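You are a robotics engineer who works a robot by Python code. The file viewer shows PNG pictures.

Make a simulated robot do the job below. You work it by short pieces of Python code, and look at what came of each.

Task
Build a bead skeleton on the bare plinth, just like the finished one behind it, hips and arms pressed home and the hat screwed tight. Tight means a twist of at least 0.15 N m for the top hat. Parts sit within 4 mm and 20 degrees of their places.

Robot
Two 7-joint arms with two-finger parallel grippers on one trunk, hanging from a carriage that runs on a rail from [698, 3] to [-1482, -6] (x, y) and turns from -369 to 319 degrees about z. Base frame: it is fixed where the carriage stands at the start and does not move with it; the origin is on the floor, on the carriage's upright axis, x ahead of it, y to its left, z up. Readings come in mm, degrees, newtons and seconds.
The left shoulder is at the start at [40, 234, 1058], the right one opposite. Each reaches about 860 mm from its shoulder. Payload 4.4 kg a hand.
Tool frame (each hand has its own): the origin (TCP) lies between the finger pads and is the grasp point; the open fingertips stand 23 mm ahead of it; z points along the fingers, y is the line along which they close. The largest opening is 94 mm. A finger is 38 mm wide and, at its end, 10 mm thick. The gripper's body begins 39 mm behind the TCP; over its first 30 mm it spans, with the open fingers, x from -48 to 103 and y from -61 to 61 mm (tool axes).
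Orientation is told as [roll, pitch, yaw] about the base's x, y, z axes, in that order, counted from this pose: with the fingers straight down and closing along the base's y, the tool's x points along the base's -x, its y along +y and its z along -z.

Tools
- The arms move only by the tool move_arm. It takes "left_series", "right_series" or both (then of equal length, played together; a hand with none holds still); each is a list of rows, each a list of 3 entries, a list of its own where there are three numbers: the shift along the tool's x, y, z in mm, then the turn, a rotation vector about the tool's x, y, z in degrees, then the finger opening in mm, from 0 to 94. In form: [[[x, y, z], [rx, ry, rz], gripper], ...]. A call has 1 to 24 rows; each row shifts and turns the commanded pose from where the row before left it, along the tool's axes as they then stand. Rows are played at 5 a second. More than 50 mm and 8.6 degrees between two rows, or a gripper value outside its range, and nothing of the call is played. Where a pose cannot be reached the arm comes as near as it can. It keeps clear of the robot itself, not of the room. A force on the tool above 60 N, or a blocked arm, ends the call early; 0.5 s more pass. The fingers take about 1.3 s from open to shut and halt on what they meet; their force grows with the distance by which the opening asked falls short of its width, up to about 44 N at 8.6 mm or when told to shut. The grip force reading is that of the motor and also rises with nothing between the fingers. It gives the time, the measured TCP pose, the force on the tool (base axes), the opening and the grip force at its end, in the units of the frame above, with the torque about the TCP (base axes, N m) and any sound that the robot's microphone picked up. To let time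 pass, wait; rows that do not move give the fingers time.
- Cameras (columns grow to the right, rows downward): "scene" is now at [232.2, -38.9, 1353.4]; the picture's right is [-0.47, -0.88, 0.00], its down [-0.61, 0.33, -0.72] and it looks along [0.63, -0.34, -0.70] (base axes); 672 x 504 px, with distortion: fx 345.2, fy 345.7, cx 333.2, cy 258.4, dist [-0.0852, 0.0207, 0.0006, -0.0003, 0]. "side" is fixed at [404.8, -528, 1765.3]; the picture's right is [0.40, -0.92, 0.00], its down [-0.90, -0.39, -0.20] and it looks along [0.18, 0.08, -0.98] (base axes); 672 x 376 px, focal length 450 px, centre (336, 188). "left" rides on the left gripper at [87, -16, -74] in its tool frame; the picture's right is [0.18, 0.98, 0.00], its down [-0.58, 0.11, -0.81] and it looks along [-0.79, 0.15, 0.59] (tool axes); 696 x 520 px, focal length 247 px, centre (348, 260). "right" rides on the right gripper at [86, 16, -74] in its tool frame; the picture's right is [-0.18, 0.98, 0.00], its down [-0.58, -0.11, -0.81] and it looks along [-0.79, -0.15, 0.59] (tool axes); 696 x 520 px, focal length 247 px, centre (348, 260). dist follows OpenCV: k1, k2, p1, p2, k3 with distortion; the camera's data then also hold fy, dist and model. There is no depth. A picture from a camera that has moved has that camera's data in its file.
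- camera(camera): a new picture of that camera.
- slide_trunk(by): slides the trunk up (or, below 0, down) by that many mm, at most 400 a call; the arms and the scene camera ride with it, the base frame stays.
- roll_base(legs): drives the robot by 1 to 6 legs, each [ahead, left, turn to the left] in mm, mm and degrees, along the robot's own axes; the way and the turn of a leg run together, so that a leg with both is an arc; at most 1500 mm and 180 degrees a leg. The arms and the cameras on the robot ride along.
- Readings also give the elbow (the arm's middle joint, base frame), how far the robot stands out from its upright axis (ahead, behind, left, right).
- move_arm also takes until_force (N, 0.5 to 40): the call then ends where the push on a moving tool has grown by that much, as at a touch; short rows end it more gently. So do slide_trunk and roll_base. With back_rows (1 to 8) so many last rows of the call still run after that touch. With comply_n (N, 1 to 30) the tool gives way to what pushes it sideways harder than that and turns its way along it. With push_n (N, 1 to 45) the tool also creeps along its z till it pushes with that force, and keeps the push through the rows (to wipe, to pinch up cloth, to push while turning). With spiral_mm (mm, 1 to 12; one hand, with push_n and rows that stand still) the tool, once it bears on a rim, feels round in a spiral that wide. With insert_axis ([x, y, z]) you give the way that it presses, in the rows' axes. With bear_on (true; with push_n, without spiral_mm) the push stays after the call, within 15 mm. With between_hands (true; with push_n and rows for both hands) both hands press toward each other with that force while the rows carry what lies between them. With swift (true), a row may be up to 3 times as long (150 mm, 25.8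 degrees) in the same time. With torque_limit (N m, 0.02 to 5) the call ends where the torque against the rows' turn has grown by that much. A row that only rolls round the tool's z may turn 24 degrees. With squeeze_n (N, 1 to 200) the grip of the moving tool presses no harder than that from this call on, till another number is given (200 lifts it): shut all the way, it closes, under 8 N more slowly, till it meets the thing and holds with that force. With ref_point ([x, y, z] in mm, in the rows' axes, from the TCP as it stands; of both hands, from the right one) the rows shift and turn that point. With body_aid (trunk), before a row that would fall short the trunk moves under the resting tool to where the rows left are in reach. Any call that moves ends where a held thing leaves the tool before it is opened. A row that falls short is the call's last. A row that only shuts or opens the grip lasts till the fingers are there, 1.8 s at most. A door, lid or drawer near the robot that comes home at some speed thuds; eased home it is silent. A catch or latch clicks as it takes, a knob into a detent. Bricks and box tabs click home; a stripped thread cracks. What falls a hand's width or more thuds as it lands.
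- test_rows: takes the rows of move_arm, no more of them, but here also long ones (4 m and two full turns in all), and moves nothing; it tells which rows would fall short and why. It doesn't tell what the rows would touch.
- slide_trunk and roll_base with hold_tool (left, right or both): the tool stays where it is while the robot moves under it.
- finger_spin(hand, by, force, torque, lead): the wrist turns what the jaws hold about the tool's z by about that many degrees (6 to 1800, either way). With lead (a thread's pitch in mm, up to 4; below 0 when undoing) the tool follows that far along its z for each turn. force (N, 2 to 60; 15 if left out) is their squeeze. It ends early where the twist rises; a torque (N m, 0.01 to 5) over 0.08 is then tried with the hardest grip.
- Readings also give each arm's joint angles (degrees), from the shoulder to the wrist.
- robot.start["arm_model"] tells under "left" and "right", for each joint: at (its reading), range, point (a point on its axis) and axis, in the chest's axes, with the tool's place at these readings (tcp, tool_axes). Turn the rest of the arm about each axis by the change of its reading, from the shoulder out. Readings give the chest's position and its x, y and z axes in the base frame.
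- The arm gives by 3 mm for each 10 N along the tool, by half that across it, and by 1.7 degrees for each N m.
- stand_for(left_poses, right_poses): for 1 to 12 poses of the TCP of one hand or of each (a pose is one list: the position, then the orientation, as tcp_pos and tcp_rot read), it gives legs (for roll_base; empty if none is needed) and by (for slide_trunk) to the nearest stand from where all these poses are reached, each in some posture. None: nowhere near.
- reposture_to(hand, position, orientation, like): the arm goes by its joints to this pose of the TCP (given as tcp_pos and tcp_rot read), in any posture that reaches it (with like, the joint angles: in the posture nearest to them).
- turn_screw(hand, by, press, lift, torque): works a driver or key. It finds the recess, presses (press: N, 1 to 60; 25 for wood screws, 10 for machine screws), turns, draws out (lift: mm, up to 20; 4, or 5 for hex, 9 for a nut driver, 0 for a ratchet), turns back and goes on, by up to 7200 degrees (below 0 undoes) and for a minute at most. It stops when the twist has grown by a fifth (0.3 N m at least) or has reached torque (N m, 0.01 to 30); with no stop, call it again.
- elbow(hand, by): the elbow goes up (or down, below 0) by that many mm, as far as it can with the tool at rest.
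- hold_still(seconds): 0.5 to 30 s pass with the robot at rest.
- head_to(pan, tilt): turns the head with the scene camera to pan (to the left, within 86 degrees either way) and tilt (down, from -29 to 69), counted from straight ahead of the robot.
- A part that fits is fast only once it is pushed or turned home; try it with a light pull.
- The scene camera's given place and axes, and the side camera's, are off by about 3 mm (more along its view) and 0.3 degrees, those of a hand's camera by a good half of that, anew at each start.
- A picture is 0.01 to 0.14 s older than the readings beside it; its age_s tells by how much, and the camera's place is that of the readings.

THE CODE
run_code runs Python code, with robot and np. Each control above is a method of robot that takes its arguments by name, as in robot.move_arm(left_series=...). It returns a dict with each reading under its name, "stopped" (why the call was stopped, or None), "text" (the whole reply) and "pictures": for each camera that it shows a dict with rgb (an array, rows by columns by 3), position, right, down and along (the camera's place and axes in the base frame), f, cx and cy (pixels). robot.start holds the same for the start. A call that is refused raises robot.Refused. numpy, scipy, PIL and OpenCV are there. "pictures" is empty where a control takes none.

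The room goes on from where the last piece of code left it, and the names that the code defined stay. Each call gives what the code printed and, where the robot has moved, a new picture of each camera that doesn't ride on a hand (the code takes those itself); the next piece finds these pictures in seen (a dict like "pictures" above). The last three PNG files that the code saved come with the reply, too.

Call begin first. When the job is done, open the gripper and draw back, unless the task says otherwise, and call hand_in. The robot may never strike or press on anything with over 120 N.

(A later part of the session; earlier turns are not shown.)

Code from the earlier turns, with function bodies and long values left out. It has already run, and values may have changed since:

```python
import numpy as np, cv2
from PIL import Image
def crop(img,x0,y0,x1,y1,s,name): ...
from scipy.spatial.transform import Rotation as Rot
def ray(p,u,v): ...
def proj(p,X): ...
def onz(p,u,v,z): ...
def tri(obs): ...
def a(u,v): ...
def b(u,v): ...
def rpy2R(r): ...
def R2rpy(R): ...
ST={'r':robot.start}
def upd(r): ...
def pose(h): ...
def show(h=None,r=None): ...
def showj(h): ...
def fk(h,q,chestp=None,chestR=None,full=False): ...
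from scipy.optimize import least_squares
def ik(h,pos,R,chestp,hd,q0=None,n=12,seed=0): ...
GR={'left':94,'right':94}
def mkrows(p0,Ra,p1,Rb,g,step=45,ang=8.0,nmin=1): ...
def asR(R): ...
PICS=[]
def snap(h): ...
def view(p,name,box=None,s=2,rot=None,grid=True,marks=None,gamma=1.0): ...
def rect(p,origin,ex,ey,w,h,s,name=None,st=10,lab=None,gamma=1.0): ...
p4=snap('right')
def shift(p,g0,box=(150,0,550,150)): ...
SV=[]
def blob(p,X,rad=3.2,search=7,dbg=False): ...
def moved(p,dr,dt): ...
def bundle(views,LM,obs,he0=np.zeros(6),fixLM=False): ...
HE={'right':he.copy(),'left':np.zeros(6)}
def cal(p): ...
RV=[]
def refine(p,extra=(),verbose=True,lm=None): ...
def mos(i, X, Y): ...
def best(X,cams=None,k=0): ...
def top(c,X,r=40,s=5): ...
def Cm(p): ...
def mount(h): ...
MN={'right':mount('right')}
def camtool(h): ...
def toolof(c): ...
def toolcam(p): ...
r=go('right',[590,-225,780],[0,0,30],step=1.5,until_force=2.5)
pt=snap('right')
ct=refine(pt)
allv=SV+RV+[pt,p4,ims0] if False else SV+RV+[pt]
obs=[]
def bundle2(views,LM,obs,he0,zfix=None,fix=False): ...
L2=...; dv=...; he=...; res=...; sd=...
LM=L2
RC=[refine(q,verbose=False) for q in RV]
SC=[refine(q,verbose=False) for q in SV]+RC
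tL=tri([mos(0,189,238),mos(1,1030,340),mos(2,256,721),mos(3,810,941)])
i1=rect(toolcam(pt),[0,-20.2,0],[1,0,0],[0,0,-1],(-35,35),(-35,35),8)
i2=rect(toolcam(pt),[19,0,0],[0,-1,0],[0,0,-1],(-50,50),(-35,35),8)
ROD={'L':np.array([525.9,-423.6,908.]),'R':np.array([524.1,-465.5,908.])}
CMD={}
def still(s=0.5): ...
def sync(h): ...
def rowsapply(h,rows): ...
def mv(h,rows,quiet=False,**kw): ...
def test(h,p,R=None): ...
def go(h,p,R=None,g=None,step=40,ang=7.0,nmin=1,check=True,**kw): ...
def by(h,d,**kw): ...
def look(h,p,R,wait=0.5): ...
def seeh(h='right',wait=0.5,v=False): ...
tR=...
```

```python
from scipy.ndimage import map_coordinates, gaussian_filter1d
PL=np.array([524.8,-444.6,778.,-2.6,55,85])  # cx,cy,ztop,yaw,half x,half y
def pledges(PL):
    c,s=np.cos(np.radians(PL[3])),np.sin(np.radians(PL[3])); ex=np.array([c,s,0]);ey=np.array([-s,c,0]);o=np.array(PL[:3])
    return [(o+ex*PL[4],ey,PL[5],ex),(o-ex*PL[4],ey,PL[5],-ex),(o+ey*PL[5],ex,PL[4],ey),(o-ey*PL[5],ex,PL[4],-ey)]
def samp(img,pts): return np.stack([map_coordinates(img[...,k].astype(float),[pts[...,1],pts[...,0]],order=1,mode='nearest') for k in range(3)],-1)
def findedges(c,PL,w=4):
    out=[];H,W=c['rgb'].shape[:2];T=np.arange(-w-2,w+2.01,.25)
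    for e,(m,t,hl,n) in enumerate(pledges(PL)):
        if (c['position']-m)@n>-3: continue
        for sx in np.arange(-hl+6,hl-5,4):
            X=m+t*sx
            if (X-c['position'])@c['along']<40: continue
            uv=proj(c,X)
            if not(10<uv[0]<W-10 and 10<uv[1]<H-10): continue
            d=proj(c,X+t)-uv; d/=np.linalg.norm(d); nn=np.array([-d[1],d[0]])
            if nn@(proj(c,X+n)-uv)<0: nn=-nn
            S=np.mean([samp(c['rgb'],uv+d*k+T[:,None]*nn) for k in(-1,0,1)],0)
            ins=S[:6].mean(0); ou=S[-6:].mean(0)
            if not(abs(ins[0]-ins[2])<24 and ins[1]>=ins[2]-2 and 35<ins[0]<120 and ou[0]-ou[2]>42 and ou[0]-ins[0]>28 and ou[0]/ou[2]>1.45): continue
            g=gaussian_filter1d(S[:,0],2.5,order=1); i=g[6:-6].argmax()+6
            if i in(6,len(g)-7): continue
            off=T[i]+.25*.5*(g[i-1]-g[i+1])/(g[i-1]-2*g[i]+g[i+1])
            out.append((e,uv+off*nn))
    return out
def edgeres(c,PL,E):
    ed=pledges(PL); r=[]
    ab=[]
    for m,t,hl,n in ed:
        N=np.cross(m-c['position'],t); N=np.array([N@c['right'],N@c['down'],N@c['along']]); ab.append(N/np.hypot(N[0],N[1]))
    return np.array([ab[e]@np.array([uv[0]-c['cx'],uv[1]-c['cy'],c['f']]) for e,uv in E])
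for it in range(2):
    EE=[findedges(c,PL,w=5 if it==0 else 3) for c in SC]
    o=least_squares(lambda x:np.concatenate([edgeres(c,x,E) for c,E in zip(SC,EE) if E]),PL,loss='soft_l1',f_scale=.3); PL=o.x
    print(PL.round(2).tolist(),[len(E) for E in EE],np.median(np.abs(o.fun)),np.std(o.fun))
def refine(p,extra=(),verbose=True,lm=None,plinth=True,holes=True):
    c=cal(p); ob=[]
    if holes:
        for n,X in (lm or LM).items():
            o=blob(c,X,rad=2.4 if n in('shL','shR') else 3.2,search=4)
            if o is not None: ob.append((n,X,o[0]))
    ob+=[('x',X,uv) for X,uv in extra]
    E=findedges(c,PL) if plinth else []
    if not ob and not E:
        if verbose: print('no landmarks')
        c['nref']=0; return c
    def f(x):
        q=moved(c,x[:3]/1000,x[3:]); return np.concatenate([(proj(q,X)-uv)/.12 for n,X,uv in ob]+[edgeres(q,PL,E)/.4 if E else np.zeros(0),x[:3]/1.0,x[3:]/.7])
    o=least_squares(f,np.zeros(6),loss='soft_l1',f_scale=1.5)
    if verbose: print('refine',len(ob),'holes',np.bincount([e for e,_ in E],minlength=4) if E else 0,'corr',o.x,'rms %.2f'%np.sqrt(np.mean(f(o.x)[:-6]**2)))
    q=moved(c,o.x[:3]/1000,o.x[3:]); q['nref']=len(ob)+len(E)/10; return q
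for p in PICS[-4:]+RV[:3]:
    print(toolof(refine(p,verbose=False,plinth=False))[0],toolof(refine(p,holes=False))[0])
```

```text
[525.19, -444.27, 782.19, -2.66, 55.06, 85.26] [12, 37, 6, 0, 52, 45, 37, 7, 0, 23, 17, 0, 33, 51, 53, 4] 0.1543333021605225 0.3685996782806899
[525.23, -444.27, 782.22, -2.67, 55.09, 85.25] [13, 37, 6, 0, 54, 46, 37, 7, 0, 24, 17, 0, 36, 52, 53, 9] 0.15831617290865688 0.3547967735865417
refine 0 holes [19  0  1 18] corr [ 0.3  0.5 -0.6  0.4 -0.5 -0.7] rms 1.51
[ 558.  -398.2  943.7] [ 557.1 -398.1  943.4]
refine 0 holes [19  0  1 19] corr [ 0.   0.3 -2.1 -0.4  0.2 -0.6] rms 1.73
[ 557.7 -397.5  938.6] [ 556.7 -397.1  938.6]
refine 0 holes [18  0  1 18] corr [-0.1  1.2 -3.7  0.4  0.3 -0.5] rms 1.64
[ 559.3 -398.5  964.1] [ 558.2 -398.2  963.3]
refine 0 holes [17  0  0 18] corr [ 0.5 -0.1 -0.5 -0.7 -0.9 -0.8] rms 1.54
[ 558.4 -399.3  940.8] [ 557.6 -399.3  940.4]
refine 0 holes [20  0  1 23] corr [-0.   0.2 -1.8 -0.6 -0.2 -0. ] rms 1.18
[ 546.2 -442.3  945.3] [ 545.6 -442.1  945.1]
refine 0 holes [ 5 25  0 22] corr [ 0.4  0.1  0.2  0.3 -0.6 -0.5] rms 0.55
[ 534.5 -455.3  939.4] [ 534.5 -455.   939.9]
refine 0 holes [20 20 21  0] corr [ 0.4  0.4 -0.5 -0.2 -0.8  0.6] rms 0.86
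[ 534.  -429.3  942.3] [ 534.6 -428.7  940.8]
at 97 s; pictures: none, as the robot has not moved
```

```python
def findedges(c,PL,w=4):
    out=[];H,W=c['rgb'].shape[:2];T=np.arange(-w-2,w+2.01,.25)
    for e,(m,t,hl,n) in enumerate(pledges(PL)):
        if (c['position']-m)@n>-3: continue
        for sx in np.arange(-hl+6,hl-5,4):
            X=m+t*sx
            if (X-c['position'])@c['along']<40: continue
            uv=proj(c,X)
            if not(10<uv[0]<W-10 and 10<uv[1]<H-10): continue
            d=proj(c,X+t)-uv; d/=np.linalg.norm(d); nn=np.array([-d[1],d[0]])
            if nn@(proj(c,X+n)-uv)<0: nn=-nn
            S=np.mean([samp(c['rgb'],uv+d*k+T[:,None]*nn) for k in(-1,0,1)],0)
            ins=S[:6].mean(0); ou=S[-6:].mean(0)
            if not(abs(ins[0]-ins[2])<24 and ins[1]>=ins[2]-2 and 35<ins[0]<120 and ou[0]-ou[2]>42 and ou[0]-ins[0]>28 and ou[0]/ou[2]>1.45): continue
            Lin=(S/255)**2.2; sig=Lin[:,0]-Lin[:,2]*(ins[0]/ins[2])**2.2
            if e==0 and ou[0]-ins[0]<70: continue   # shadowed far edge
            g=gaussian_filter1d(sig,2.5,order=1); i=g[6:-6].argmax()+6
            if i in(6,len(g)-7): continue
            out.append((e,uv+(T[i]+.25*.5*(g[i-1]-g[i+1])/(g[i-1]-2*g[i]+g[i+1]))*nn))
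    return out
ZLO={'L':782,'R':782}
def findrod(c,X,z0,z1,r=3,w=5):
    out=[];H,W=c['rgb'].shape[:2]
    for z in np.arange(z0+8,z1-6,3):
        Q=np.array([X[0],X[1],z]); uv=proj(c,Q)
        if not(15<uv[0]<W-15 and 6<uv[1]<H-15): continue
        d=proj(c,Q+[0,0,1])-uv; d/=np.linalg.norm(d); nn=np.array([-d[1],d[0]])
        side=np.cross([0,0,1],Q-c['position']); side/=np.linalg.norm(side); rp=abs((proj(c,Q+side*r)-uv)@nn)
        T=np.arange(-rp-w-1,rp+w+1,.25); S=np.mean([samp(c['rgb'],uv+d*k+T[:,None]*nn) for k in(-.7,0,.7)],0)
        ch=(S[:,0]-S[:,2])/(S[:,0]+S[:,2])
        if max(ch[:5].mean(),ch[-5:].mean())>.17 or max(S[:5,0].mean(),S[-5:,0].mean())>120 or ch.max()<.25: continue
        Lin=(S/255)**2.2; g=gaussian_filter1d(Lin[:,0]-1.4*Lin[:,2],2,order=1); i=g.argmax(); j=g.argmin()
        if not(1.1*rp<T[j]-T[i]<2.5*rp): continue
        m=ch>(ch.max()+ch.min())/2; k=np.where(m)[0]
        out.append(uv+nn*(T[k[0]]+T[k[-1]])/2)
    return out
def lineres(c,X,t,pts):
    N=np.cross(np.array(X)-c['position'],t); N=np.array([N@c['right'],N@c['down'],N@c['along']]); N/=np.hypot(N[0],N[1])
    return np.array([N@np.array([u-c['cx'],v-c['cy'],c['f']]) for u,v in pts])
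SC2=[refine(p,verbose=False,plinth=False) for p in SV+RV+PICS[-5:]]
EE=[findedges(c,PL,w=3) for c in SC2]
o=least_squares(lambda x:np.concatenate([edgeres(c,x,E) for c,E in zip(SC2,EE) if E]),PL,loss='soft_l1',f_scale=.3); PL=o.x
print(PL.round(2).tolist(),[len(E) for E in EE],np.median(np.abs(o.fun)),np.std(o.fun))
for k in 'LR':
    RR=[findrod(c,ROD[k],782,908) for c in SC2]
    o=least_squares(lambda x:np.concatenate([lineres(c,[x[0],x[1],908],[x[2],x[3],1],E) for c,E in zip(SC2,RR) if E]),[*ROD[k][:2],0,0],loss='soft_l1',f_scale=.3)
    print(k,o.x.round(3).tolist(),[len(E) for E in RR],np.std(o.fun))
    o=least_squares(lambda x:np.concatenate([lineres(c,[x[0],x[1],908],[0,0,1],E) for c,E in zip(SC2,RR) if E]),ROD[k][:2],loss='soft_l1',f_scale=.3); print(o.x.round(2).tolist(),np.std(o.fun)); ROD[k][:2]=o.x
def refine(p,extra=(),verbose=True,lm=None,plinth=True,holes=True):
    c=cal(p); ob=[]
    if holes:
        for n,X in (lm or LM).items():
            o=blob(c,X,rad=2.4 if n in('shL','shR') else 3.2,search=4)
            if o is not None: ob.append((n,X,o[0]))
    ob+=[('x',X,uv) for X,uv in extra]
    E=findedges(c,PL) if plinth else []
    RR={k:findrod(c,ROD[k],ZLO[k],908) for k in 'LR'} if plinth else {}
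    nr=sum(len(v) for v in RR.values())
    if not ob and not E and not nr:
        if verbose: print('no landmarks')
        c['nref']=0; return c
    def f(x):
        q=moved(c,x[:3]/1000,x[3:]); return np.concatenate([(proj(q,X)-uv)/.12 for n,X,uv in ob]+[lineres(q,ROD[k],[0,0,1],v)/.4 for k,v in RR.items() if v]+[edgeres(q,PL,E)/.5 if E else np.zeros(0),x[:3]/1.0,x[3:]/.7])
    o=least_squares(f,np.zeros(6),loss='soft_l1',f_scale=1.5)
    if verbose: print('refine',len(ob),'holes',np.bincount([e for e,_ in E],minlength=4) if E else 0,[len(v) for v in RR.values()],'corr',o.x,'rms %.2f'%np.sqrt(np.mean(f(o.x)[:-6]**2)))
    q=moved(c,o.x[:3]/1000,o.x[3:]); q['nref']=len(ob)+len(E)/10+nr/10; return q
for p in PICS[-3:]+RV[:3]:
    print(toolof(refine(p,verbose=False,plinth=False))[0],toolof(refine(p,holes=False))[0])
```

```text
[525.02, -444.53, 782.37, -2.72, 55.26, 85.57] [9, 35, 6, 0, 54, 46, 37, 7, 0, 24, 17, 0, 25, 47, 41, 1, 22, 19, 21, 19, 19] 0.12432074058517115 0.25784446599325045
L [525.904, -423.726, -0.0, -0.0] [0, 38, 0, 0, 31, 26, 0, 0, 0, 14, 0, 0, 34, 38, 32, 0, 30, 32, 28, 34, 32] 0.20825588249036994
[525.91, -423.7] 0.20925337617688278
R [523.925, -465.842, -0.0, -0.0] [0, 38, 0, 0, 17, 24, 37, 0, 0, 0, 0, 0, 26, 28, 37, 2, 23, 23, 25, 27, 24] 0.15362277534273341
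[523.95, -465.84] 0.15401943303639498
refine 0 holes [ 4  0  1 19] [28, 25] corr [ 0.1 -0.2 -0.5 -0.5  1.  -0.1] rms 1.01
[ 557.7 -397.5  938.6] [ 557.5 -397.4  938.8]
refine 0 holes [ 3  0  1 17] [35, 28] corr [-0.4  0.  -0.2  0.5  1.7 -0.1] rms 0.25
[ 559.3 -398.5  964.1] [ 559.3 -398.4  964.2]
refine 0 holes [ 3  0  0 19] [31, 24] corr [ 0.1 -0.3 -0.1 -0.3 -0.  -0.7] rms 0.31
[ 558.4 -399.3  940.8] [ 558.2 -399.1  941.1]
refine 0 holes [ 2  0  1 23] [33, 26] corr [-0.2 -0.5 -1.1 -0.5  0.2  0.6] rms 0.39
[ 546.2 -442.3  945.3] [ 546.3 -442.2  945.1]
refine 0 holes [ 0 25  0 22] [38, 29] corr [ 0.2 -0.6 -0.7  0.2 -1.   0.3] rms 0.35
[ 534.5 -455.3  939.4] [ 534.5 -455.5  939.1]
refine 0 holes [ 0 21 21  0] [32, 38] corr [-0.8 -0.6 -1.2 -0.1 -0.7 -0.3] rms 0.39
[ 534.  -429.3  942.3] [ 534.3 -429.2  941.5]
at 97 s; pictures: none, as the robot has not moved
```

```python
def segd(a,b,c,d):
    t=np.linspace(0,1,25)[:,None]; A=a+(b-a)*t; v=d-c; s=np.clip((A-c)@v/(v@v+1e-9),0,1)[:,None]; return np.linalg.norm(A-(c+s*v),axis=1).min()
V=lambda *x: np.array(x,float)
OBS={'rodL':(V(526,-424,780),V(526,-424,908),4),'rodR':(V(524,-466,780),V(524,-466,908),4),'spine0':(V(727,-178,780),V(727,-178,908),4),
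     'model':(V(877,-483,780),V(877,-483,1060),45),'modelarmL':(V(877,-400,1000),V(877,-395,1070),18),'modelarmR':(V(877,-565,1000),V(877,-570,1070),18),'modelsh':(V(877,-400,990),V(877,-565,990),18),
     'cab1':(V(651,-801,760),V(651,-801,1056),2),'cab2':(V(651,-801,1056),V(955,-801,1056),2),'cab3':(V(651,-801,1056),V(651,-1300,1056),2)}
def links(h,q=None,cp=None,cR=None):
    pos,R,pts,axs=fk(h,q if q is not None else ST['r'][h+'_joint angles'],cp,cR,True)
    sg=1 if h=='right' else -1
    T=lambda *x: pos+R@np.array(x,float)
    return {'upper':(pts[1],pts[3],58),'elbow':(pts[3]-axs[3]*25,pts[3]+axs[3]*25,60),'fore':(pts[3],pts[5],50),'wrist':(pts[5]-axs[5]*20,pts[5]+axs[5]*20,55),'neck':(pts[5],T(0,0,-85),48),'cam':(T(90,16*sg,-76),T(40,16*sg,-115),24)}
def clear(h,q=None,cp=None,cR=None,n=3):
    out=[(round(segd(a,b,c,d)-r-s),k,o) for k,(a,b,r) in links(h,q,cp,cR).items() for o,(c,d,s) in OBS.items()]
    return sorted(out)[:n]
print(clear('right',[73.6,46.2,-91.9,129.8,72.4,-86.8,44.3],V(250,1,1052),np.array(ST['r']['chest axes']).T))
by('right',[0,0,30])
r=upd(robot.slide_trunk(by=110,hold_tool='right')); print(r['stopped']); showj('right'); show()
r=upd(robot.elbow(hand='right',by=150)); print(r['text'].split('time')[0]); showj('right'); show('right'); print(clear('right'))
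sync('right');sync('left')
for p,R in [([600,-300,960],[0,0,0]),([600,-240,900],[0,0,30]),([600,-240,830],[0,0,30])]:
    go('right',p,R); showj('right'); print(clear('right'))
```

```text
[(1, 'fore', 'rodL'), (9, 'fore', 'rodR'), (33, 'elbow', 'rodR')]
None
right q [78.8, 75.6, -83.3, 130.9, 85.0, -88.8, 44.7] elbow [305.6, -609.8, 1142.8] chest [251.5, 1.8, 1163.8] base [249.9, -0.5, -10.1]
left t 99.9 pos [624.0, 197.1, 1189.5] rot [0.0, 0.0, -10.2] F [-0.4, 0.4, 0.2] T [0.01, 0.02, 0.02] gap 93.7 gf 0.0 stop None
right t 99.9 pos [557.5, -400.2, 971.1] rot [-0.3, 0.0, 0.3] F [0.8, 0.0, -0.1] T [-0.02, -0.01, -0.03] gap 40.4 gf 0.1 stop None

right q [132.7, 67.1, -146.2, 131.0, 91.5, -68.4, 45.4] elbow [322.0, -593.5, 1249.6] chest [251.3, 0.4, 1161.9] base [249.9, -0.5, -10.1]
right t 102.0 pos [557.6, -400.4, 971.3] rot [-0.3, 0.0, 0.3] F [0.7, -0.7, 0.0] T [0.01, 0.03, 0.02] gap 40.4 gf 0.0 stop None
[(100, 'neck', 'rodL'), (113, 'neck', 'rodR'), (127, 'cam', 'rodL')]
right q [113.0, 51.9, -125.8, 129.2, 90.5, -67.7, 62.9] elbow [434.8, -551.9, 1243.4] chest [250.7, -0.8, 1163.4] base [249.9, -0.5, -10.1]
[(146, 'neck', 'rodL'), (162, 'cam', 'rodL'), (173, 'neck', 'spine0')]
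right q [103.4, 41.1, -125.6, 127.9, 81.6, -62.5, 45.7] elbow [499.6, -512.8, 1215.6] chest [250.8, -0.6, 1163.4] base [249.9, -0.5, -10.1]
[(110, 'neck', 'spine0'), (137, 'cam', 'rodL'), (142, 'wrist', 'spine0')]
right q [94.0, 40.0, -125.9, 123.9, 72.7, -60.6, 47.6] elbow [509.7, -505.6, 1157.9] chest [251.4, 1.4, 1156.7] base [249.9, -0.5, -10.1]
[(90, 'neck', 'spine0'), (95, 'wrist', 'spine0'), (112, 'fore', 'spine0')]
at 105 s; pictures: scene, side
```

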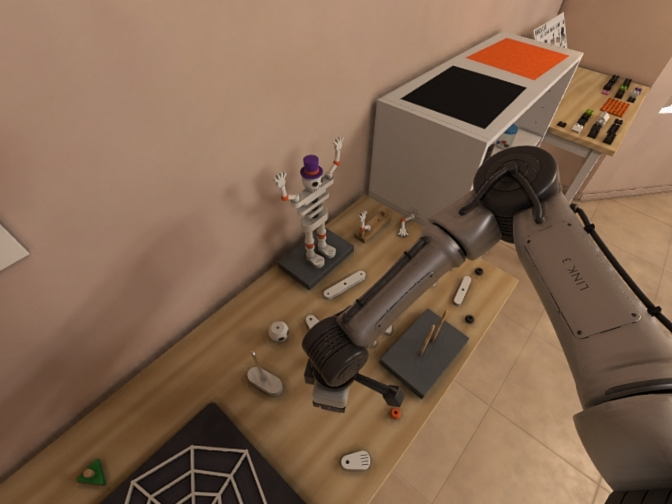

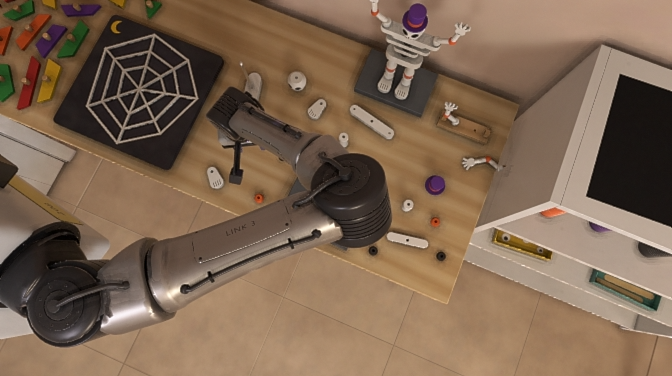

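```python
def trav(h,p,R=None,g=None,chunk=90,mind=22,**kw):
    """straight move in chunks, with the links' clearance checked after each"""
    p=np.array(p,float); p0,Ra=CMD[h]; Rb=Ra if R is None else asR(R)
    t=test(h,p,Rb)
    if 'every row is in reach' not in t: raise RuntimeError(t)
    rv=Rot.from_matrix(Ra.T@Rb).as_rotvec(); n=int(max(1,np.ceil(np.linalg.norm(p-p0)/chunk),np.ceil(np.degrees(np.linalg.norm(rv))/35)))
    last=clear(h)[0][0]; lo=None
    for i in range(1,n+1):
        r=go(h,p0+(p-p0)*i/n,Ra@Rot.from_rotvec(rv*i/n).as_matrix(),g=g,check=False,**kw)
        if r['stopped']: raise RuntimeError('stopped '+r['stopped'])
        c=clear(h)[0]; lo=c if lo is None or c<lo else lo
        if i<n and c[0]<last and 2*c[0]-last<mind: raise RuntimeError(f'clearance {c} at {CMD[h][0]}')
        last=c[0]
    if lo[0]<45: print('least clearance',lo)
    return r
def facemask(c,X,r=45,s=4,thr=None):
    A=np.arange(-r,r+.01,1/s);aa,bb=np.meshgrid(A,A); XX=np.array(X)+np.stack([aa,bb,0*aa],-1)
    uv=proj(c,XX.reshape(-1,3)).reshape(aa.shape+(2,)).astype(np.float32); im=cv2.remap(c['rgb'],uv[...,0],uv[...,1],cv2.INTER_LINEAR).astype(float)
    rr=np.hypot(aa,bb); ref=np.median(im[(rr>5)&(rr<8)],0)
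    m=((im[...,2]>ref[2]*.8)&(im[...,2]/(im[...,0]+1)>.68)).astype(np.uint8)
    m=cv2.morphologyEx(m,cv2.MORPH_CLOSE,np.ones((9,9),np.uint8)); m[rr<5]=1
    n,lab=cv2.connectedComponents(m); m=lab==lab[len(A)//2,len(A)//2]
    P=np.stack([aa[m],bb[m]],1); w,v=np.linalg.eigh(np.cov(P.T))
    return P.mean(0),np.degrees(np.arctan2(v[1,1],v[0,1]))%180,np.sqrt(w*12)
trav('right',[560,-190,850],[0,0,40],g=52); trav('right',[502,-186,830],[0,0,47]); showj('right')
p,c,(tp,tR)=seeh(v=True); print(tp,R2rpy(tR),tp-CMD['right'][0])
o=blob(c,LM['foot1']); print(onz(c,*o[0],772),o[1]); m=facemask(c,LM['foot1']); print(m,np.degrees(np.arctan2(m[0][1],m[0][0])))
Image.fromarray(np.hstack([top(c,LM['foot1'],50,5)[:500],view(p,None,(150,50,550,300),2,rot=True)])).save('a.png')
```

```text
right q [89.5, 32.9, -128.5, 138.6, 58.5, -65.7, 56.1] elbow [539.3, -474.9, 1142.3] chest [252.0, 0.4, 1163.7] base [249.9, -0.5, -10.1]
refine 5 holes 0 [0, 0] corr [ 0.1  2.  -1.3  1.6  0.8 -0.4] rms 0.94
[ 502.3 -184.   831.6] [ 0.1 -0.2 46.6] [0.3 2.  1.6]
[ 511.2 -175.6  772. ] 6.54968
(array([-12.2, -13.3]), np.float64(46.21658043945703), array([25.2, 49.3])) -132.37651319484397
at 108 s; pictures: scene, side, a.png
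```

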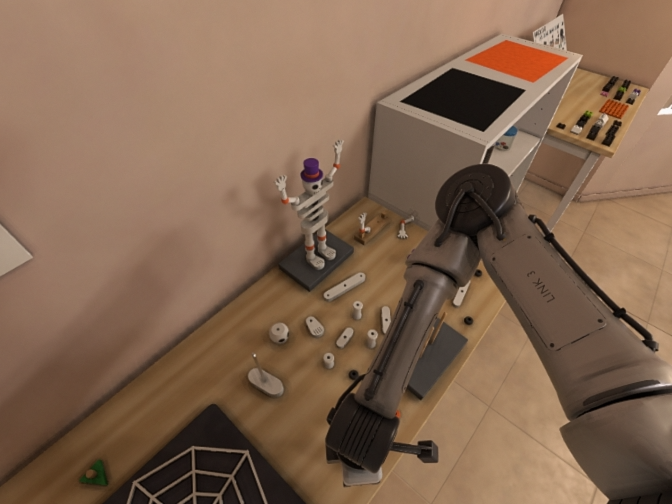

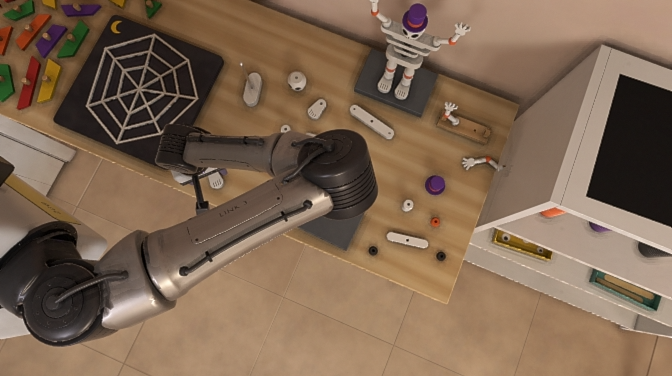

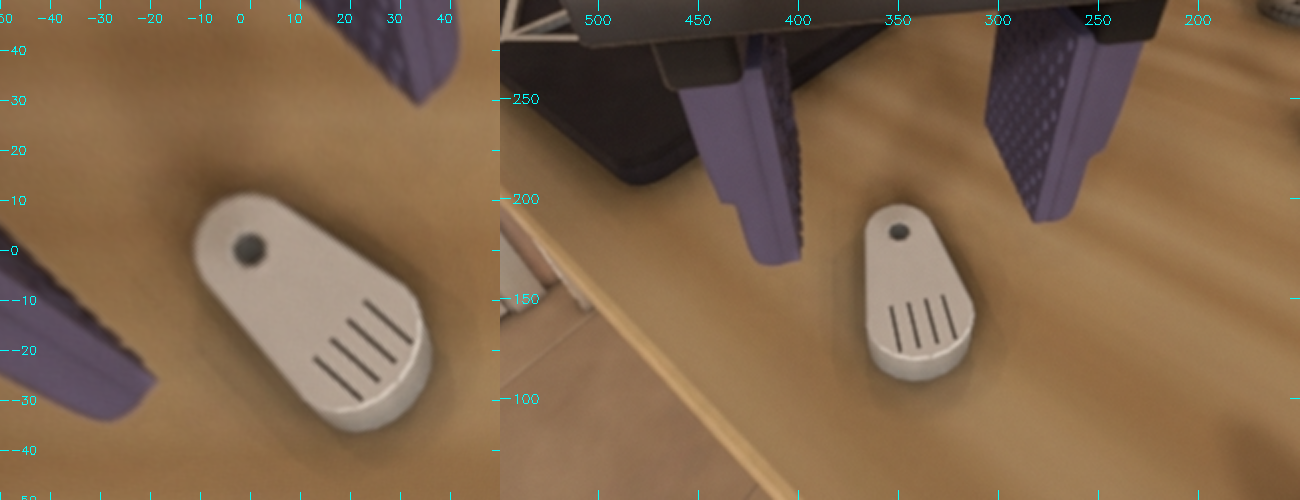

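```python
def servo(h,target,R=None,tol=0.6,n=3,v=False,step=8,**kw):
    """bring the camera-measured TCP to target"""
    target=np.array(target,float)
    for i in range(n+1):
        p,c,(tp,tR)=seeh(h,v=v); e=target-tp
        if np.abs(e).max()<tol or i==n: break
        Rn=None
        if R is not None:
            dR=asR(R)@tR.T
            if np.degrees(Rot.from_matrix(dR).magnitude())>0.3: Rn=dR@CMD[h][1]
        r=go(h,CMD[h][0]+e,Rn,step=step,**kw)
        if r['stopped']: break
    print('servo',i,'at',tp,'err',e,'rot',R2rpy(tR),'nref %.1f'%c['nref'])
    return p,c,(tp,tR)
def grip(h,g,sq=None,n=1):
    GR[h]=g; kw={} if sq is None else {'squeeze_n':sq}
    r=mv(h,[[[0,0,0],[0,0,0],float(g)]]*n,**kw); return r
def toolx(yaw): return rpy2R([0,0,yaw])[:,0]
def hole_in_tool(p,ztool,guess,rad=3.3):
    """hole of the held part on the plane z_tool; works in a flipped frame so that blob sees a level top face"""
    q=toolcam(p); F=np.diag([1.,-1,-1]); q2=dict(q)
    for k in('position','right','down','along'): q2[k]=F@q[k]
    o=blob(q2,F@V(guess[0],guess[1],ztool),rad=rad,search=5)
    if o is None: return None
    return F@onz(q2,*o[0],-ztool)
g0=LM['foot1']+toolx(47)*15
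servo('right',[g0[0],g0[1],803],[0,0,47],n=1)
p,c,(tp,tR)=servo('right',[g0[0],g0[1],786],[0,0,47],n=2,until_force=6)
hz=(tR.T@(LM['foot1']-tp)); print('hole in tool before',hz)
r=grip('right',0,sq=25); still(.5); show('right')
p=snap('right'); print('after grip',hole_in_tool(p,hz[2],hz))
by('right',[0,0,15],step=5); by('right',[0,0,45]); still(); show('right')
p=snap('right'); H=hole_in_tool(p,hz[2],hz); print('lifted',H)
view(p,'a.png',(230,80,470,290),4,rot=True,marks=[proj(toolcam(p),H)])
```

```text
servo 1 at [ 501.  -186.6  802. ] err [-0.  -0.1  1. ] rot [ 0.  -0.3 47.1] nref 4.0
servo 2 at [ 502.2 -187.4  785.7] err [-1.2  0.8  0.3] rot [ 0.1 -0.3 47.1] nref 4.0
hole in tool before [-14.7   1.4  13.8]
right t 115.3 pos [502.8, -187.6, 785.9] rot [0.1, -0.2, 46.9] F [0.9, 0.3, 0.7] T [-0.02, 0.0, -0.03] gap 29.0 gf 26.0 stop None
after grip None
right t 117.5 pos [502.6, -188.6, 847.2] rot [0.1, -0.3, 46.9] F [0.6, -0.1, 0.4] T [0.04, 0.03, 0.02] gap 29.0 gf 25.5 stop None
lifted None
Traceback (most recent call last):
  File "code24", line 35, in <module>
    view(p,'a.png',(230,80,470,290),4,rot=True,marks=[proj(toolcam(p),H)])
    ~~~~^^^^^^^^^^^^^^^^^^^^^^^^^^^^^^^^^^^^^^^^^^^^^^^^^^^^^^^^^^^^^^^^^^
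  File "code7", line 27, in view
    cv2.circle(im,m(mk[0],mk[1]),2,(0,255,0) if len(mk)<3 else mk[2],-1)
                  ~^^^^^^^^^^^^^
  File "code7", line 19, in m
    return int(round(x)),int(round(y))
               ~~~~~^^^
ValueError: cannot convert float NaN to integer
at 118 s; pictures: scene, side
```

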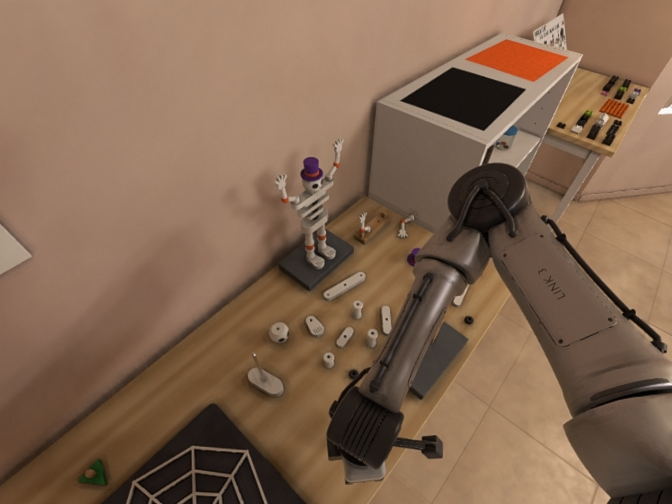

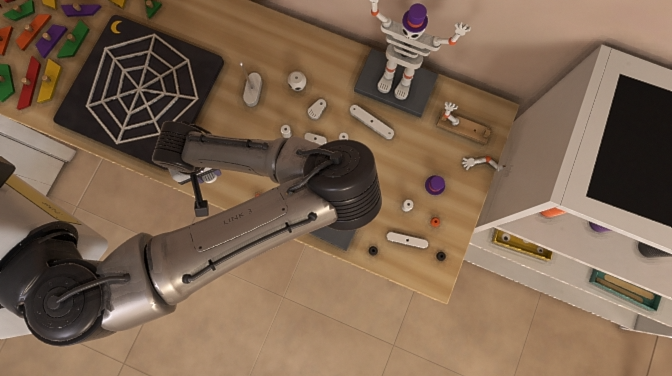

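```python
ims=[view(q,None,(280,120,420,270),3.3,rot=True,marks=[proj(toolcam(q),hz)]) for q in PICS[-3:]]
Image.fromarray(np.hstack(ims)).save('a.png')
```

```text
at 118 s; pictures: a.png
```

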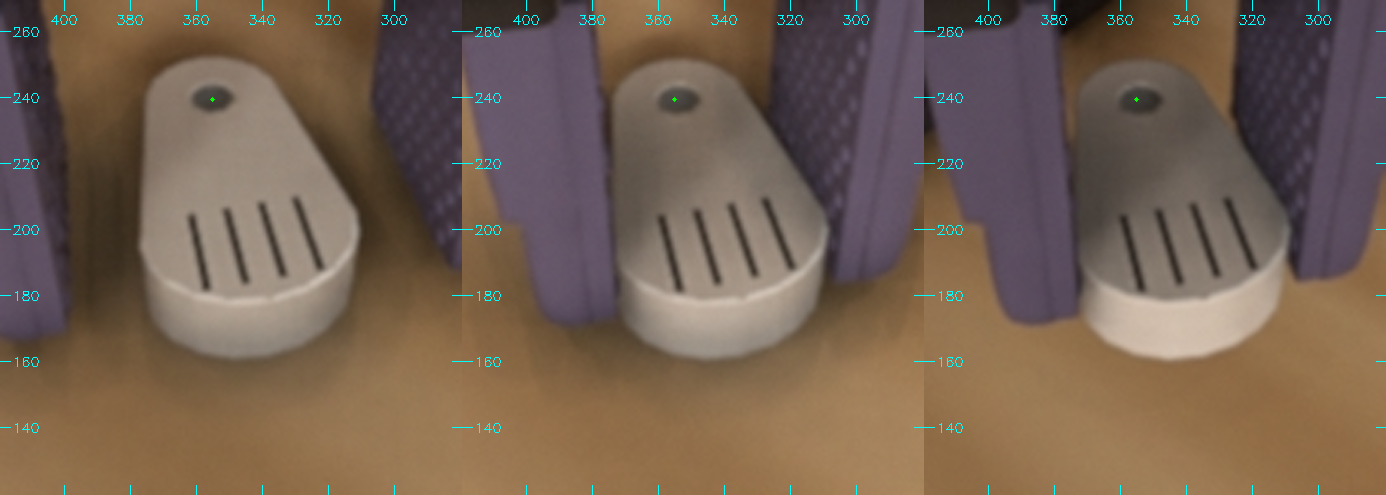

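```python
def blob(p,X,rad=3.2,search=7,dim=False,ch=2):
    s=5;A=np.arange(-14,14.01,1/s);aa,bb=np.meshgrid(A,A)
    XX=np.array(X)+np.stack([aa,bb,0*aa],-1)
    if (np.array(X)-p['position'])@p['along']<30: return None
    uv=proj(p,XX.reshape(-1,3)).reshape(aa.shape+(2,)).astype(np.float32)
    c=proj(p,X)
    if not(8<c[0]<p['rgb'].shape[1]-8 and 8<c[1]<p['rgb'].shape[0]-8): return None
    g=cv2.remap(p['rgb'][...,ch].astype(np.float32),uv[...,0],uv[...,1],cv2.INTER_CUBIC,borderMode=cv2.BORDER_REPLICATE)
    k=np.arange(-7*s,7*s+1)/s;rr=np.hypot(*np.meshgrid(k,k))
    ki=(rr<rad*.8)*1.;ko=((rr>rad+1.2)&(rr<rad+3))*1.
    resp=cv2.filter2D(g,-1,ko/ko.sum()-ki/ki.sum()); resp[np.hypot(aa,bb)>search]=-99
    j,i=np.unravel_index(resp.argmax(),resp.shape); cx,cy=aa[j,i],bb[j,i]
    for it in range(3):
        r=np.hypot(aa-cx,bb-cy); m=(r>rad+1.5)&(r<rad+2.8); ring=g[m]; hi=np.median(ring); lo=g[r<1.2].mean()
        if dim:
            if hi-lo<6: return None
            co=np.linalg.lstsq(np.stack([aa[m],bb[m],np.ones(m.sum())],1),ring,rcond=None)[0]; bg=co[0]*aa+co[1]*bb+co[2]
            w=np.clip(((1-g/np.maximum(bg,1))/(1-lo/hi)-.3)/.4,0,1)*(r<rad+1.5)
        else:
            if hi-lo<25 or ring.std()>0.22*(hi-lo) or hi<95: return None
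            w=np.clip(((hi-g)/(hi-lo)-.3)/.4,0,1)*(r<rad+2)
        cx,cy=(w*aa).sum()/w.sum(),(w*bb).sum()/w.sum()
    return proj(p,np.array(X)+[cx,cy,0]),2*np.sqrt(w.sum()/np.pi)/s
def hole_in_tool(p,ztool,guess,rad=3.3,ch=0,search=4):
    q=toolcam(p); F=np.diag([1.,-1,-1]); q2=dict(q)
    for k in('position','right','down','along'): q2[k]=F@q[k]
    o=blob(q2,F@V(guess[0],guess[1],ztool),rad=rad,search=search,dim=True,ch=ch)
    return None if o is None else F@onz(q2,*o[0],-ztool)
for q in PICS[-3:]: print(hole_in_tool(q,hz[2],hz))
H=hole_in_tool(PICS[-1],hz[2],hz); del LM['foot1']
YP=-2.7; RP=rpy2R([0,0,YP])
HB=H+[0,0,12]   # bottom of the hole, tool frame
def aim(tip,HB,gap,R=RP): return tip+[0,0,gap]-R@HB
trav('right',[510,-200,965],[0,0,30]); trav('right',aim(ROD['L'],HB,25),RP); showj('right')
servo('right',aim(ROD['L'],HB,10),RP,n=1,v=True,step=4)
p,c,(tp,tR)=servo('right',aim(ROD['L'],HB,3),RP,n=3,tol=.45,v=True,step=2)
print(hole_in_tool(p,hz[2],hz))
view(p,'a.png',(230,40,470,290),4,rot=True,marks=[proj(toolcam(p),H),proj(c,ROD['L']),proj(c,ROD['R']),proj(c,ROD['L']-[0,0,60])])
```

```text
[-14.8   1.4  13.8]
[-14.2   0.7  13.8]
[-14.1   0.8  13.8]
Traceback (most recent call last):
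  File "code26", line 35, in <module>
    trav('right',[510,-200,965],[0,0,30]); trav('right',aim(ROD['L'],HB,25),RP); showj('right')
    ~~~~^^^^^^^^^^^^^^^^^^^^^^^^^^^^^^^^^
  File "code23", line 6, in trav
    if 'every row is in reach' not in t: raise RuntimeError(t)
                                         ^^^^^^^^^^^^^^^^^^^^^
RuntimeError: right hand would fall short: row 2, 3 (row 2: joint 4 at its end (1 is at the shoulder); short by 26.0 mm and 4.0 degrees; the last pose is in reach with the trunk moved by 100.0 mm; with body_aid the robot looks for a place from which the rows are in reach)
at 118 s; pictures: scene, side
```

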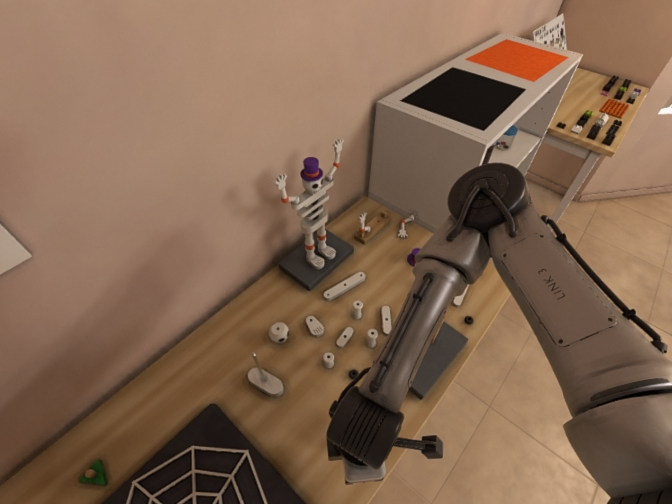

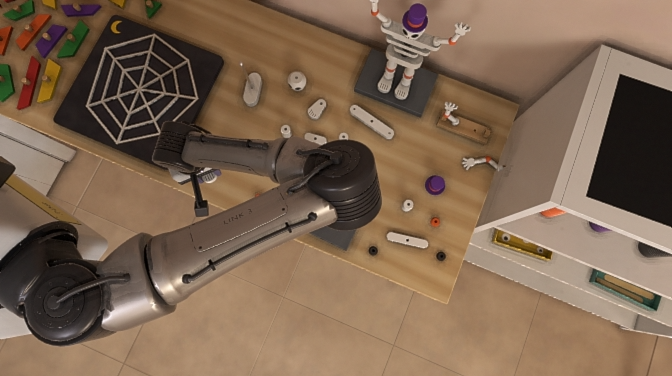

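```python
trav('right',[570,-260,900],[0,0,30]); trav('right',[570,-310,965],[0,0,10]); trav('right',aim(ROD['L'],HB,25),RP); showj('right')
servo('right',aim(ROD['L'],HB,10),RP,n=1,v=True,step=4)
p,c,(tp,tR)=servo('right',aim(ROD['L'],HB,3),RP,n=3,tol=.45,v=True,step=2)
print(hole_in_tool(p,hz[2],hz))
view(p,'a.png',(230,40,470,290),4,rot=True,marks=[proj(toolcam(p),H),proj(c,ROD['L']),proj(c,ROD['R']),proj(c,ROD['L']-[0,0,60])])
```

```text
right q [108.6, 84.0, -118.9, 134.9, 84.2, -81.1, 43.4] elbow [247.2, -610.7, 1171.0] chest [250.8, 1.8, 1164.5] base [249.9, -0.5, -10.1]
refine 8 holes [ 3  0 16 25] [27, 21] corr [ 0.9  0.5 -0.6 -0.  -0.4 -0. ] rms 0.40
refine 8 holes [ 5  0 15 25] [22, 21] corr [ 0.9 -1.6 -0.6 -0.2 -0.3  0.9] rms 0.50
servo 1 at [ 509.6 -422.6  945.7] err [ 2.1 -1.2 -2. ] rot [ 0.3  0.1 -2.6] nref 16.8
refine 8 holes [ 4  0 15 25] [22, 23] corr [ 0.9 -1.3 -0.6 -0.4 -0.2  0.9] rms 0.53
refine 8 holes [ 5  0 18 25] [20, 20] corr [ 0.6 -0.4  0.1  0.7  0.   0.7] rms 0.45
refine 8 holes [ 4  0 15 25] [20, 19] corr [ 0.4 -1.3 -1.9 -0.2  0.4  0. ] rms 0.38
refine 8 holes [ 3  0 16 25] [20, 19] corr [ 1.4  0.5 -0.9  0.3 -0.2  0.5] rms 0.37
servo 3 at [ 511.6 -424.1  937.1] err [ 0.2  0.3 -0.4] rot [-0.  -0.2 -2.5] nref 16.3
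[-14.6   0.8  13.8]
at 128 s; pictures: scene, side, a.png
```

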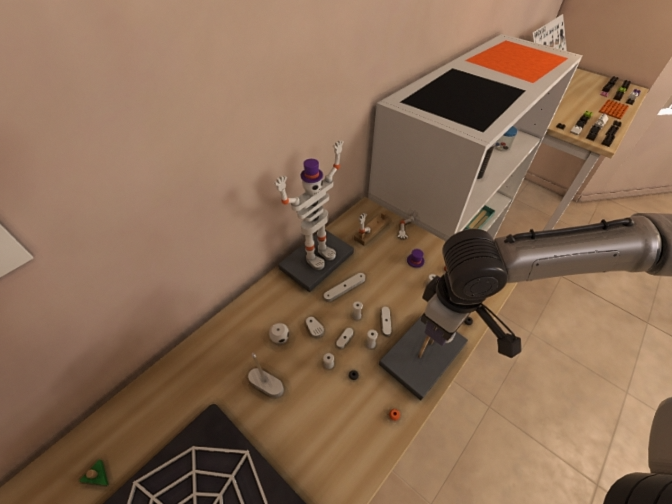

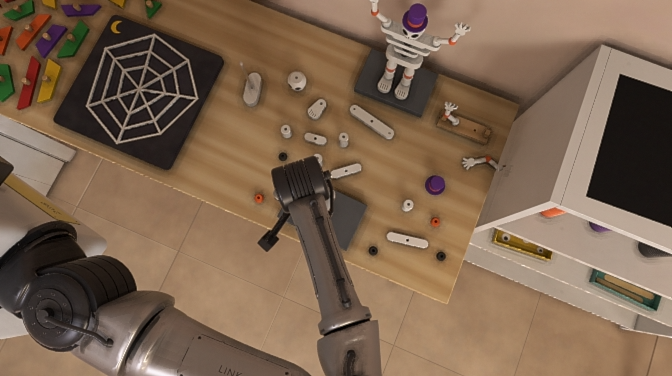

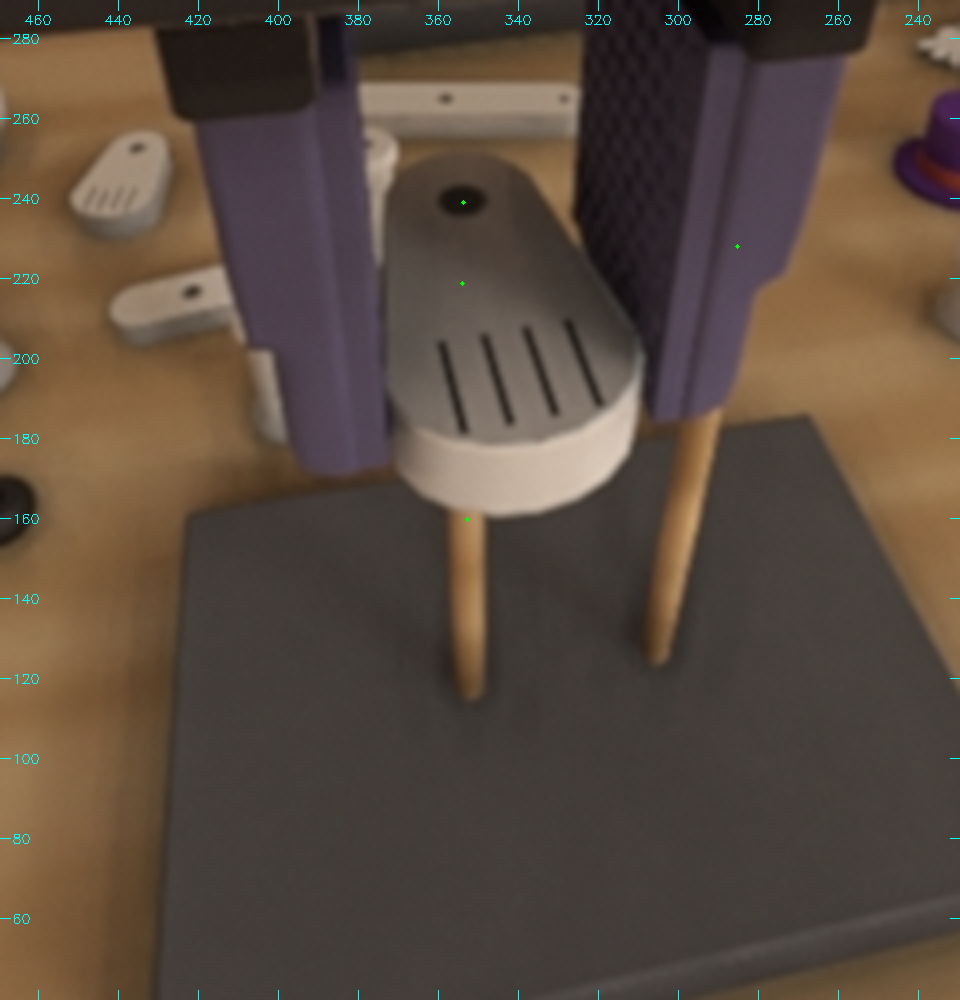

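```python
r=by('right',[0,0,-20],step=1.0,until_force=3); show('right')
p,c,(tp,tR)=seeh(); show('right'); print(tp,R2rpy(tR),'hole-rod',tp+tR@HB-ROD['L'])
view(p,'a.png',(270,100,430,280),4,rot=True,marks=[proj(c,ROD['L'])])
```

```text
right t 132.8 pos [511.3, -422.9, 915.5] rot [0.0, -0.2, -2.6] F [1.5, -0.4, 0.7] T [0.03, -0.01, -0.01] gap 29.0 gf 25.5 stop None
right t 133.3 pos [511.3, -422.9, 915.6] rot [0.0, -0.2, -2.6] F [0.0, 0.4, -0.2] T [0.01, 0.0, 0.0] gap 29.0 gf 25.9 stop None
[ 510.7 -423.4  916.5] [ 0.  -0.2 -2.5] hole-rod [ -1.    0.4 -17.2]
at 133 s; pictures: scene, side, a.png
```

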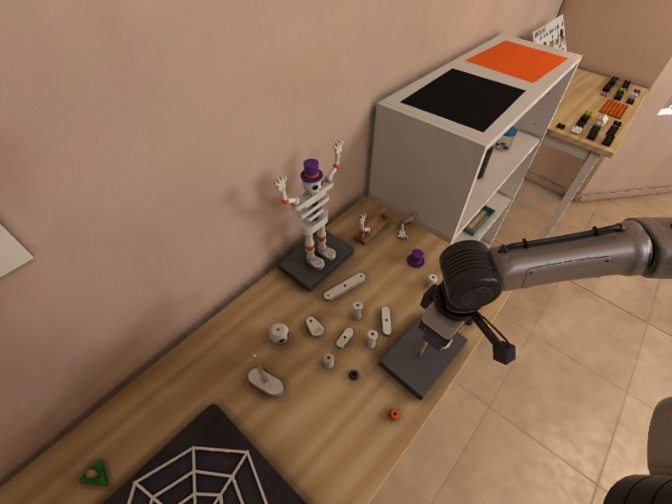

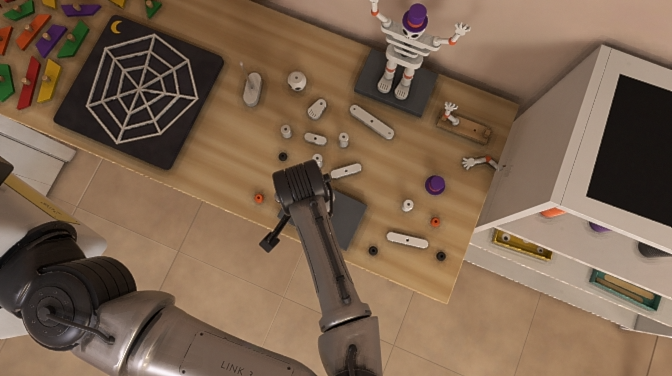

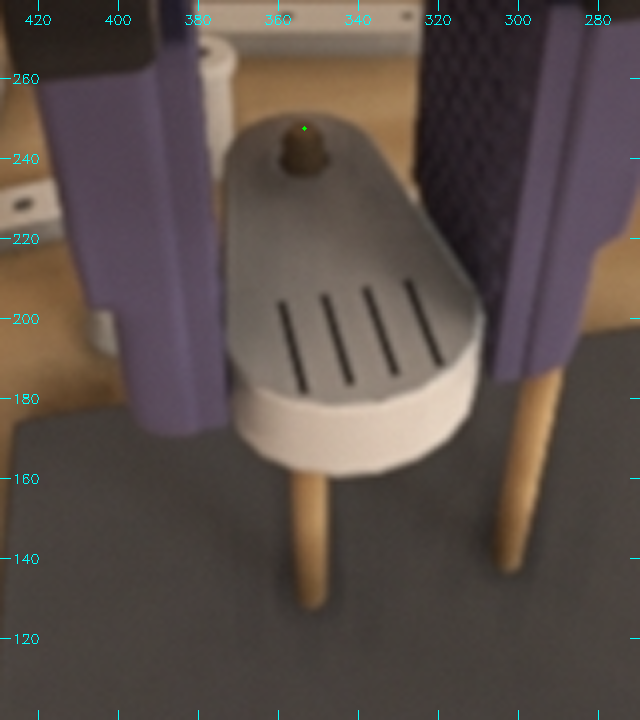

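```python
def slide(tip,HB,zend,R=None,fmax=5,dz=14):
    R=RP if R is None else R
    for k in range(8):
        p,c,(tp,tR)=seeh(); e=tip-(tp+tR@HB)
        F=ST['r']['right_wrist_force']; print('  z %.1f'%tp[2],'err',e[:2],'F',F)
        if tp[2]<zend+1: break
        r=by('right',[np.clip(e[0],-1,1)*.7,np.clip(e[1],-1,1)*.7,max(zend-tp[2],-dz)],step=2,until_force=fmax)
        if r['stopped']: show('right'); return False
    return True
ok=slide(ROD['L'],HB,874)
if ok:
    r=grip('right',37); print(r['text'].split('time:')[0],[l for l in r['text'].split('\n') if 'sound' in l or 'thud' in l]); still(.5)
    p,c,(tp,tR)=seeh(); view(p,'a.png',(230,60,470,290),3,rot=True)
    by('right',[0,0,70],step=10); p,c,(tp,tR)=seeh(v=True); view(p,'b.png',(230,0,470,230),3,rot=True)
```

```text
z 916.6 err [ 1.  -0.4] F [-0.4, 0.1, -0.1]
  z 902.6 err [ 0.7 -0.6] F [0.0, 0.1, -0.2]
  z 887.9 err [0.1 0.3] F [-1.9, 1.2, 1.2]
STOPPED: stopped in row 4 (right hand): the force on the tool changed by as much as was asked; the commanded pose now lies on the row's line, as far along as the tool got []
right t 140.1 pos [512.4, -424.2, 883.0] rot [0.0, 0.1, -2.6] F [-3.9, 0.4, 1.8] T [0.04, 0.09, -0.01] gap 29.0 gf 25.9 stop stopped in row 4 (right hand): the force on the tool changed by as much as was asked; the commanded pose now lies on the row's line, as far along as the tool got
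at 140 s; pictures: scene, side
```

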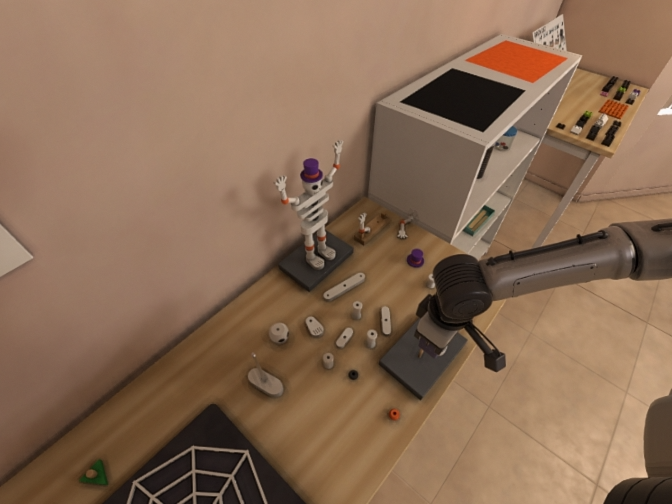

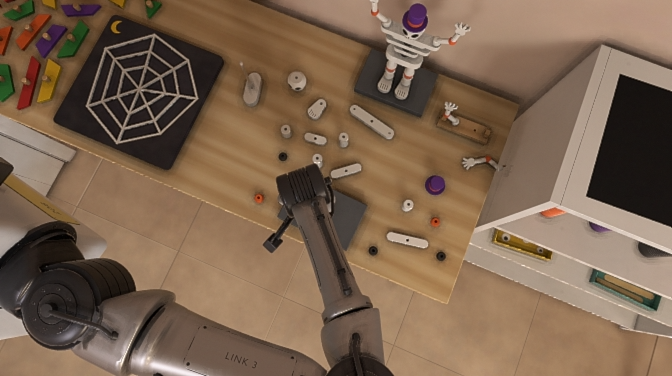

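```python
def force(h='right',s=0.6):
    r=still(s); return np.array(r[h+'_wrist_force']),np.array(r[h+'_torque'])
def slide(dz_total,fmax=5,dz=14,h='right'):
    z0=CMD[h][0][2]; zend=z0-dz_total; stops=0
    for k in range(12):
        F,T=force(h); z=CMD[h][0][2]; print('  z %.1f'%z,'F',F)
        if z<zend+1: return True
        lat=np.clip(F[:2]*.25,-1.2,1.2)*(np.abs(F[:2])>.9)
        if stops and np.abs(F[:2]).max()<1.2 and F[2]>1.5: return False
        if np.abs(F[:2]).max()>2.5: by(h,[lat[0],lat[1],0]); continue
        r=by(h,[lat[0],lat[1],max(zend-z,-dz)],step=2,until_force=fmax,quiet=True)
        if r['stopped']:
            stops+=1; print('  stop',r[h+'_wrist_force'])
            if stops>2: return False
    return False
def sounds(r): return [l for l in r['text'].split('\n') if any(w in l for w in('sound','thud','click','crack','heard'))]
ok=slide(8); print(ok)
if ok:
    r=grip('right',37); print(r['stopped'],sounds(r)); r=still(.5); print(sounds(r))
    p,c,(tp,tR)=seeh(); print(tp); i1=view(p,None,(230,60,470,290),2.5,rot=True)
    by('right',[0,0,70],step=10); p,c,(tp,tR)=seeh(v=True); i2=view(p,None,(230,0,470,230),2.5,rot=True)
    Image.fromarray(np.hstack([i1,i2])).save('a.png')
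```

```text
z 883.0 F [-4.1 -1.3  0.6]
  z 883.0 F [-2.2 -0.3 -0.6]
  stop [0.5, 0.7, 0.0]
  z 882.7 F [-0.5  0.1 -0.4]
  z 875.0 F [ 0.  -0.3 -0.2]
True
None []
[]
[ 511.8 -423.6  873.4]
refine 8 holes [ 3  0 17 25] [15, 21] corr [ 0.9  0.2 -1.1  0.7  0.2 -0.3] rms 0.37
at 149 s; pictures: scene, side, a.png
```

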